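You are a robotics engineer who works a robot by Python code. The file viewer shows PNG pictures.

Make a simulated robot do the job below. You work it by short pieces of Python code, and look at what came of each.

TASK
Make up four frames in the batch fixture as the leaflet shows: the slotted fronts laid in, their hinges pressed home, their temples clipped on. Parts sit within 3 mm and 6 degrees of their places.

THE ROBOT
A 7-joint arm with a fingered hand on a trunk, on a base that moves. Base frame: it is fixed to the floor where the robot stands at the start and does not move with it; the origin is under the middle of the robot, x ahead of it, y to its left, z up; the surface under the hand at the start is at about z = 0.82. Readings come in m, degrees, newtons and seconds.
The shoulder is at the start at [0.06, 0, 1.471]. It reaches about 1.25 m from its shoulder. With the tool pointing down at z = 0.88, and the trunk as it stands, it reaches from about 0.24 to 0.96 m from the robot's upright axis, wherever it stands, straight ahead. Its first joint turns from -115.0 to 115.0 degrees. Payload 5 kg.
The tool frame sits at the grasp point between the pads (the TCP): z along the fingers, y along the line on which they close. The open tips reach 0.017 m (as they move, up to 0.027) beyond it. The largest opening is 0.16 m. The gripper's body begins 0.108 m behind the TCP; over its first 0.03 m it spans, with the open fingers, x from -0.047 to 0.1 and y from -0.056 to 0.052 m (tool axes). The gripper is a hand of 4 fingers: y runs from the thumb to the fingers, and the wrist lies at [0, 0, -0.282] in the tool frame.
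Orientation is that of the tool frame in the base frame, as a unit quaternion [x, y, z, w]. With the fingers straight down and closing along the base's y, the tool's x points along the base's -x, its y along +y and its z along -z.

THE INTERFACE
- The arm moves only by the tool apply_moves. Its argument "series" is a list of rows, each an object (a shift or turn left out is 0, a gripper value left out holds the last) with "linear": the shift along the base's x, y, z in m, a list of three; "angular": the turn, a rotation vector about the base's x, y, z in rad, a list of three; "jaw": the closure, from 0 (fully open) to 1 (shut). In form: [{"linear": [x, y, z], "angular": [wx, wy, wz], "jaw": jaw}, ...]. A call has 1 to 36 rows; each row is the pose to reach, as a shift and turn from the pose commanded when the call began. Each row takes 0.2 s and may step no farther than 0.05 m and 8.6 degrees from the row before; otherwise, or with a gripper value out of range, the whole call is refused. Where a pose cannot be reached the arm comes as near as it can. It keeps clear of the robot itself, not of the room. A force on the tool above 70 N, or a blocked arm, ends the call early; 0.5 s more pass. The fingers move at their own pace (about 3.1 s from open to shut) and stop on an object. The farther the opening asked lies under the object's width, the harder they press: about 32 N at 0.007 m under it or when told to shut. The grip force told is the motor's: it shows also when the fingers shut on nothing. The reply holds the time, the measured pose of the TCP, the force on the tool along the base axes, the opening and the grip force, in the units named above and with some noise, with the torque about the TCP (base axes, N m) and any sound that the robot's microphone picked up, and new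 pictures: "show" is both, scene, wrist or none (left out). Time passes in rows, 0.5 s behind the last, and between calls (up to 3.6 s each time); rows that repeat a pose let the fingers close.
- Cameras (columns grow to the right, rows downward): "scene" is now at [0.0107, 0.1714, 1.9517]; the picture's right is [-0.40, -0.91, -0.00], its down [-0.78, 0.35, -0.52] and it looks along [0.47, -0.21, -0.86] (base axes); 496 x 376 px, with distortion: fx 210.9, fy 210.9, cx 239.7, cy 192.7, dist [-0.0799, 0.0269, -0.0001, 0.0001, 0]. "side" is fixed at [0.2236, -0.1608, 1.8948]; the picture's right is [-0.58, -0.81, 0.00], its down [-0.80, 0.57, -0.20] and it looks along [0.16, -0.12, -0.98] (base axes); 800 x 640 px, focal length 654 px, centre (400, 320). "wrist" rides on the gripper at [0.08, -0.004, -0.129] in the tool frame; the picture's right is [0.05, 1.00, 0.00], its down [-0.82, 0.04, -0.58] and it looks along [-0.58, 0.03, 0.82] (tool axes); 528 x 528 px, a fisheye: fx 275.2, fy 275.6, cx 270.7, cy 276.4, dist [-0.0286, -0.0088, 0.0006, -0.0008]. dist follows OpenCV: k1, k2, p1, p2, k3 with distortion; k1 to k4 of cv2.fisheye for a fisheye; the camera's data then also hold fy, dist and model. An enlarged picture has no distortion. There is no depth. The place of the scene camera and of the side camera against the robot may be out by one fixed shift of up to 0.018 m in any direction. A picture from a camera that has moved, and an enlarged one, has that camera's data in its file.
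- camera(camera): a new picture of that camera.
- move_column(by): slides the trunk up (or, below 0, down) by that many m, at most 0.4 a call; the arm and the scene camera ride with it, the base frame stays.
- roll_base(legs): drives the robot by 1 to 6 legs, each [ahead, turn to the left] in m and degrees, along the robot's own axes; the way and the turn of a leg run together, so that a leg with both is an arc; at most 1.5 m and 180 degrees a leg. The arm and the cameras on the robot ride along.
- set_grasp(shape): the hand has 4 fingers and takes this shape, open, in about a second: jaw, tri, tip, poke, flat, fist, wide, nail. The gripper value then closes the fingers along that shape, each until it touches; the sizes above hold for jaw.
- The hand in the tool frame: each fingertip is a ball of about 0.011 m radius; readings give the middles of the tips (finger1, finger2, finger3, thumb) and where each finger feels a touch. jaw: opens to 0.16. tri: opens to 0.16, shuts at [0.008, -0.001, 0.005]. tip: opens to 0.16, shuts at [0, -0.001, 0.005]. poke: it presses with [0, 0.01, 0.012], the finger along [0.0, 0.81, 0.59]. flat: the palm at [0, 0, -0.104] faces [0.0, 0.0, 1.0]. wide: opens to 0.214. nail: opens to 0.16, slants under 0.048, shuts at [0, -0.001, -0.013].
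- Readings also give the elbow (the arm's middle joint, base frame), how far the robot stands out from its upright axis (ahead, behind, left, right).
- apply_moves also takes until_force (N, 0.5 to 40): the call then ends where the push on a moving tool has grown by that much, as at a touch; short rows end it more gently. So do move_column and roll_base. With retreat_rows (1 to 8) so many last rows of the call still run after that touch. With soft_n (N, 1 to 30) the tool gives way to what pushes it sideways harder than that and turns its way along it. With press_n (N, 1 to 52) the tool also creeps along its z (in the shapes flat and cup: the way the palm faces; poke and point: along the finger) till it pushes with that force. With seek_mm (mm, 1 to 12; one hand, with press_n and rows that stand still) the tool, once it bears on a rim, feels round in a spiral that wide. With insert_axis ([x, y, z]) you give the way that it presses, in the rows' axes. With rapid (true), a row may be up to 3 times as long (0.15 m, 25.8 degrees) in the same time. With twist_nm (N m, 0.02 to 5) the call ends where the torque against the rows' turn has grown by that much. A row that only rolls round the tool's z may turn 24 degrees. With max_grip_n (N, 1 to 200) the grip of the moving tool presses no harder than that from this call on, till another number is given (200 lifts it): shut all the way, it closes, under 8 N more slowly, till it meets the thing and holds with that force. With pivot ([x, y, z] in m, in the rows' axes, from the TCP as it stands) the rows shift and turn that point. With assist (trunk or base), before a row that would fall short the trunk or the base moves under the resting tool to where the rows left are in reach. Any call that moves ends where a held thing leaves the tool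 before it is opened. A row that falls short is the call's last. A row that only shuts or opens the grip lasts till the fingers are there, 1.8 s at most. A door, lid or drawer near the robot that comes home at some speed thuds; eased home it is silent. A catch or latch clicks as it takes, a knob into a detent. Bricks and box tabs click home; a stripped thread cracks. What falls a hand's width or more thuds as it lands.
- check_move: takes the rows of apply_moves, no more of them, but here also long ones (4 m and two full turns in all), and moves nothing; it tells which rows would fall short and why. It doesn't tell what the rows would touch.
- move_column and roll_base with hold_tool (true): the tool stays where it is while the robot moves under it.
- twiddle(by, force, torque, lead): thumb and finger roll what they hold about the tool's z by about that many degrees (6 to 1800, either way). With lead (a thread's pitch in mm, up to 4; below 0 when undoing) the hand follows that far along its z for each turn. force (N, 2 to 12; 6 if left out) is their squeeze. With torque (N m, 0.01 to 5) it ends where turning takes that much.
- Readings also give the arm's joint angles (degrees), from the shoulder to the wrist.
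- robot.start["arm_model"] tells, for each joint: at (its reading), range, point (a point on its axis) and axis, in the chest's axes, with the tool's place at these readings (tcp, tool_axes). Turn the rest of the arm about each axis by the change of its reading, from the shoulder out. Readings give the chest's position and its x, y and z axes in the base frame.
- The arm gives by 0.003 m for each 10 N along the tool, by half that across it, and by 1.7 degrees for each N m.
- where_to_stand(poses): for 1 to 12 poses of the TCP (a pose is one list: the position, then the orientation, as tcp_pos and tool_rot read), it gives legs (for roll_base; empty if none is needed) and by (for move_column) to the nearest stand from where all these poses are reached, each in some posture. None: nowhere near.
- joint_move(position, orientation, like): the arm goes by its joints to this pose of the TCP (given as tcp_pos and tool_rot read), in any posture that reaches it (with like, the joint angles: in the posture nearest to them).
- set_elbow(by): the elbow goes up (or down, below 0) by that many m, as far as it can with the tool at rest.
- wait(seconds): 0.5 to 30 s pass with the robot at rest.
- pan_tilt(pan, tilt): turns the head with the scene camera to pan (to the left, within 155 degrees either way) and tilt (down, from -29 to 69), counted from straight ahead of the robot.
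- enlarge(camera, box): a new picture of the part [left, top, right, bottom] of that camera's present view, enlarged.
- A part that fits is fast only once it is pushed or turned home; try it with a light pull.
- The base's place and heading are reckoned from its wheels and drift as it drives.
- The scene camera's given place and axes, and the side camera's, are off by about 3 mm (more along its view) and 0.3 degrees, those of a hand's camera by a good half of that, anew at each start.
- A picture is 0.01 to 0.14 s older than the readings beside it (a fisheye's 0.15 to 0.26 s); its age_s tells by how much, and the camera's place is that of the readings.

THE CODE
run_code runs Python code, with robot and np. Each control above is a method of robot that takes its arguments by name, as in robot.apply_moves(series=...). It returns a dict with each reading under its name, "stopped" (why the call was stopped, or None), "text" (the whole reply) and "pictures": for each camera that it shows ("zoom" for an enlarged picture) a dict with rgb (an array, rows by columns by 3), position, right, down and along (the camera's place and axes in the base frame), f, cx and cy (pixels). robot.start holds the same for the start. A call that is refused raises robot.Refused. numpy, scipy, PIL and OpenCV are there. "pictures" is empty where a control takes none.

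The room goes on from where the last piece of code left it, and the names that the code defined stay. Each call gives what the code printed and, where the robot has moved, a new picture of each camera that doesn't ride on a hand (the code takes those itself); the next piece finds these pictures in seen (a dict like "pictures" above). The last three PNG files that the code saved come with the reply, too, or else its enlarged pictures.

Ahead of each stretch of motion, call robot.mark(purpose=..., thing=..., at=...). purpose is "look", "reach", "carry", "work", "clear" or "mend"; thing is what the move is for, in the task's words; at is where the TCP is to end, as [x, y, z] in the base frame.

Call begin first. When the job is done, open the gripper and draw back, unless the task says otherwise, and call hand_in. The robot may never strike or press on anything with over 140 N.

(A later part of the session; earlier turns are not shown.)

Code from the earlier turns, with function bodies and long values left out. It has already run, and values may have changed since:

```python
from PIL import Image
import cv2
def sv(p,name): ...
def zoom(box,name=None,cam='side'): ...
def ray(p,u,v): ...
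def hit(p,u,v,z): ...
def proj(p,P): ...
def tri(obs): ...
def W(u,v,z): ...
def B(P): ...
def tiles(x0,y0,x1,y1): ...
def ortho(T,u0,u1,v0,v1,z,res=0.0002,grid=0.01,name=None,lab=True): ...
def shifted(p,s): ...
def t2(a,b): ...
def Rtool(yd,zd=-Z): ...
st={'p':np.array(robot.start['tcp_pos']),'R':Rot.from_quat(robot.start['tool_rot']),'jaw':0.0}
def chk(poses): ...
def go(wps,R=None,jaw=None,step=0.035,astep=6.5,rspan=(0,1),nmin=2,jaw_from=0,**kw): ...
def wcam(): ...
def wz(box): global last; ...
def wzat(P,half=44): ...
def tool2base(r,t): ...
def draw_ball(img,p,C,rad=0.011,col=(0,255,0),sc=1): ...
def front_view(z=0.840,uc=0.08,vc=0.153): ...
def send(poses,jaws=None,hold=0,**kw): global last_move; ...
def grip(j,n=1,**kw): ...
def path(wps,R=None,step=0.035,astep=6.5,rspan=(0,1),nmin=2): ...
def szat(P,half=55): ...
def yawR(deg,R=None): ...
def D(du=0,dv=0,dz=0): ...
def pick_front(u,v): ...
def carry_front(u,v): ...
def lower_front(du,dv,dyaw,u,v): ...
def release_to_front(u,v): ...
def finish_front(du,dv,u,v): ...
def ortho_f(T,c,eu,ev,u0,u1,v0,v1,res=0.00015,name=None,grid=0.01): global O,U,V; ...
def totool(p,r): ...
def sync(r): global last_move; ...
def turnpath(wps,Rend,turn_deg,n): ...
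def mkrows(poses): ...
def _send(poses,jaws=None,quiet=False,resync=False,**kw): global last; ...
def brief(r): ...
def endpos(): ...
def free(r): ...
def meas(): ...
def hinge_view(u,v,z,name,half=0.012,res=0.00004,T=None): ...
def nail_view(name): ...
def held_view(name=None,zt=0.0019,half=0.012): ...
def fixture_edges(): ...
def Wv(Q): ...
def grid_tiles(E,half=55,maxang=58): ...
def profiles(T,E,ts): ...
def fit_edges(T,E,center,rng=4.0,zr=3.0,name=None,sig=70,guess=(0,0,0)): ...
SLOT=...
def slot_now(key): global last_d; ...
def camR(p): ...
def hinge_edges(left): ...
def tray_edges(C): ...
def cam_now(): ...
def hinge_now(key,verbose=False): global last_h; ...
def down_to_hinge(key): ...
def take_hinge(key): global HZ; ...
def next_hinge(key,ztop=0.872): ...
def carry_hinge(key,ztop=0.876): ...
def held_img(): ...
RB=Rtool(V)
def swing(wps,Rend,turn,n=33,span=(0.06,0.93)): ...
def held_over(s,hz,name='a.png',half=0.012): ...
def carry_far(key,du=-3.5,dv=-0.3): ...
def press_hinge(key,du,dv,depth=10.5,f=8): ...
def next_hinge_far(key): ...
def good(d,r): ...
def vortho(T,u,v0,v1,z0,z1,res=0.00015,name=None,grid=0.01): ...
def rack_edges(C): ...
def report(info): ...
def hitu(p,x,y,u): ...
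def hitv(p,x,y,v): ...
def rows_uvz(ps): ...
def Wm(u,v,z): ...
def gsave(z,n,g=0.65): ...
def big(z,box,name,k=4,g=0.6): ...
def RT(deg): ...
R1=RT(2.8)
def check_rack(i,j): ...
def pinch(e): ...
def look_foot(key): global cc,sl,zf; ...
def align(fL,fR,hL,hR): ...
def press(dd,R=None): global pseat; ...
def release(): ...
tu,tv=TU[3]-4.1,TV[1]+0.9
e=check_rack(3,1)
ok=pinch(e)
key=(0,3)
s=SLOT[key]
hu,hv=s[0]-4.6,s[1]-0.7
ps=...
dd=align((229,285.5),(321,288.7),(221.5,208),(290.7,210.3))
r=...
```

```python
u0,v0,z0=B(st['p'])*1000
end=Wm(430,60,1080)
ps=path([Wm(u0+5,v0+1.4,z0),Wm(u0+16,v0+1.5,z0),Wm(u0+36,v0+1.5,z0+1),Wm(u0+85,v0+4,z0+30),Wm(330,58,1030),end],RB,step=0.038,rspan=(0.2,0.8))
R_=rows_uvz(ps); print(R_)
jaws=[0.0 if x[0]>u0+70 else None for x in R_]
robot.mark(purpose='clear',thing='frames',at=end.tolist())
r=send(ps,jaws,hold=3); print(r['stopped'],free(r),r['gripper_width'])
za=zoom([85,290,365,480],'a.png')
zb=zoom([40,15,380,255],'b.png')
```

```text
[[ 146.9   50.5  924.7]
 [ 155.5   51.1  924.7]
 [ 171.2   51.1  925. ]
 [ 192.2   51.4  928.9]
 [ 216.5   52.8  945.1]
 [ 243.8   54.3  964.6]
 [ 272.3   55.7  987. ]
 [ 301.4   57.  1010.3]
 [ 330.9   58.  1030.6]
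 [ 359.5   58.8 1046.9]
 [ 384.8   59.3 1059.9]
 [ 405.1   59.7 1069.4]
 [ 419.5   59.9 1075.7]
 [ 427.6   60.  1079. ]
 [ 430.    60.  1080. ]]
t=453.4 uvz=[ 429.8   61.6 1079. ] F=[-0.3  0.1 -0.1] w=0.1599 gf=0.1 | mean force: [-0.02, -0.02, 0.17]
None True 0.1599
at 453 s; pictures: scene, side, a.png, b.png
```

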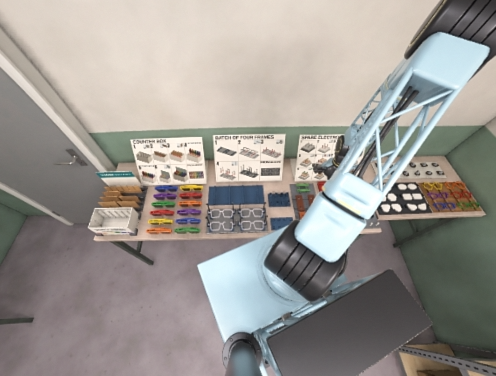

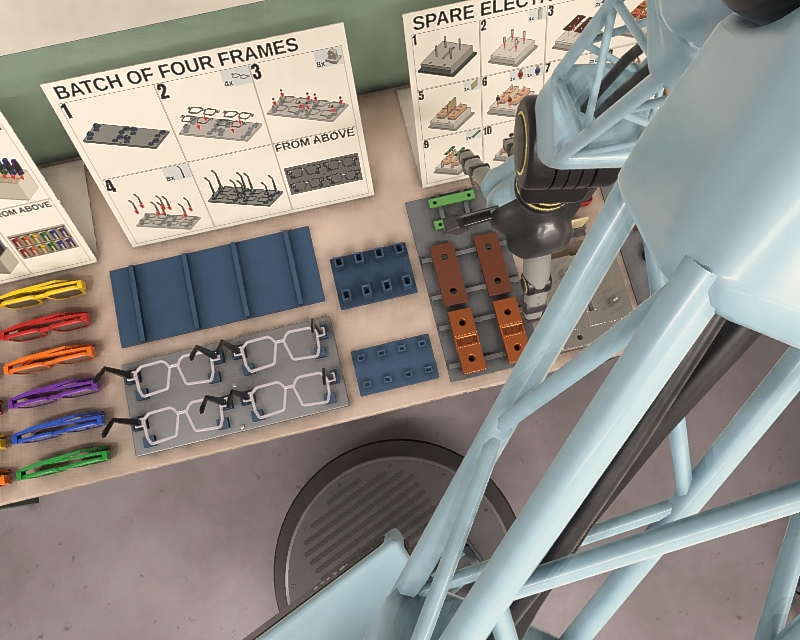

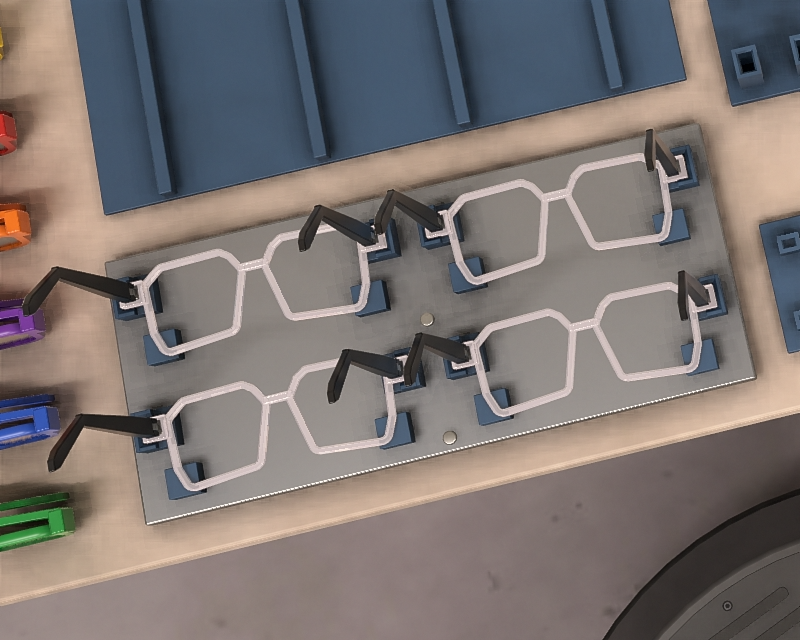

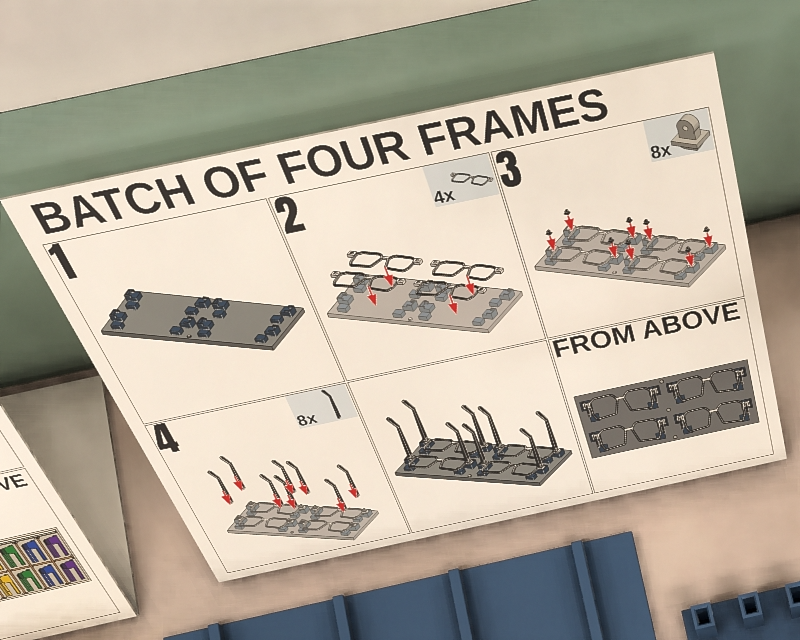

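```python
tiles=[]
for row in (0,1):
    line=[]
    for col in range(4):
        su,sv_=SLOT[(row,col)]
        z=szat(Wm(su,sv_-8,915),half=36)
        im=(255*(np.asarray(z['rgb'])/255.)**0.7).astype(np.uint8).copy()
        pts=np.array([Wm(su,sv_,855),Wm(su,sv_,943),Wm(su,sv_-24.5,982)]); q=proj(z,pts)
        cv2.polylines(im,[q.round().astype(np.int32)],False,(255,0,0),1,cv2.LINE_AA)
        line.append(cv2.resize(im,(500,400),interpolation=cv2.INTER_AREA))
    tiles.append(np.hstack(line))
Image.fromarray(np.vstack(tiles)).save('a.png')
zoom([280,145,370,205],'b.png')
zoom([195,160,290,220],'c.png');
```

```text
at 453 s; pictures: a.png, b.png, c.png
```

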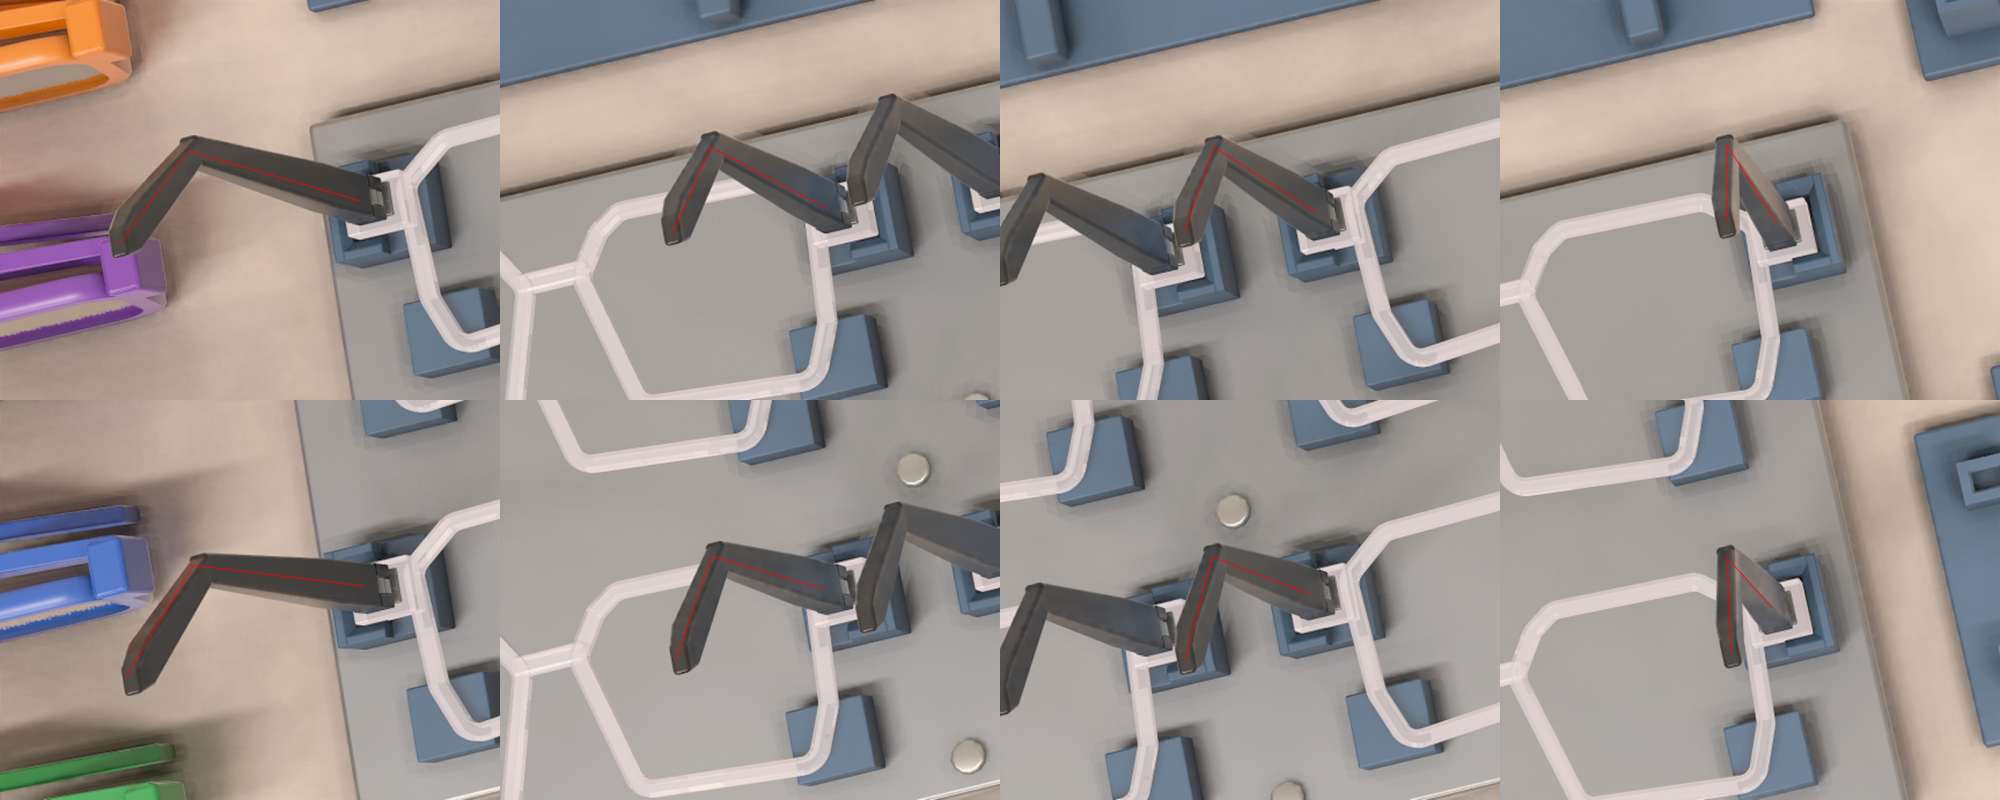

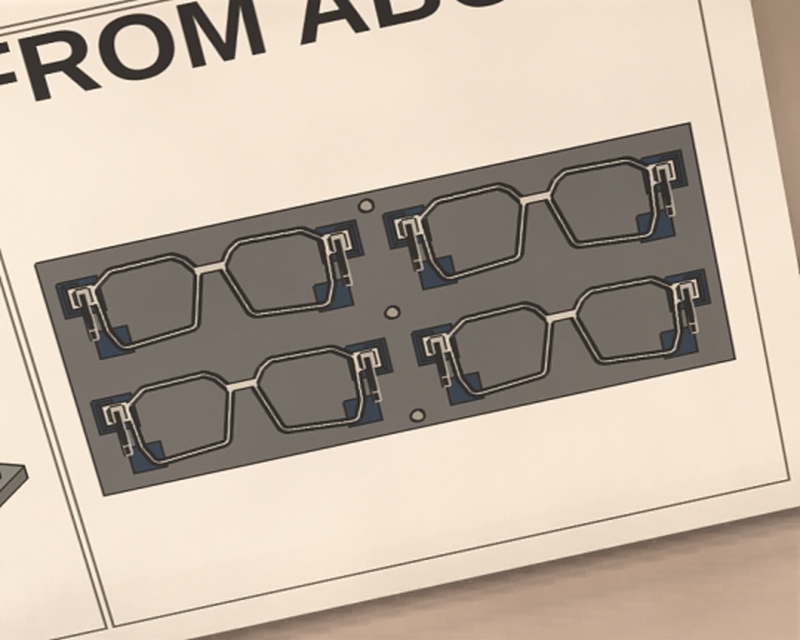

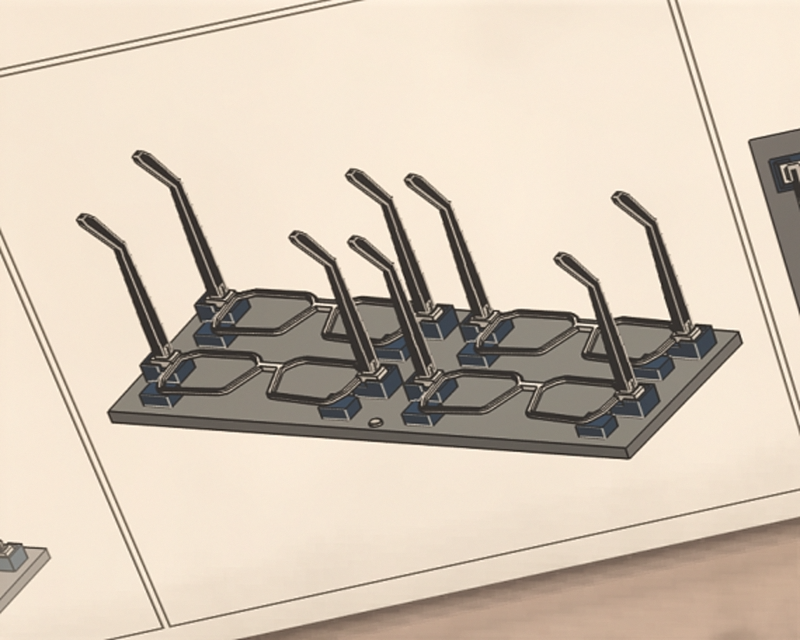

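Request:
hand_in()

```text
Handed in.
```

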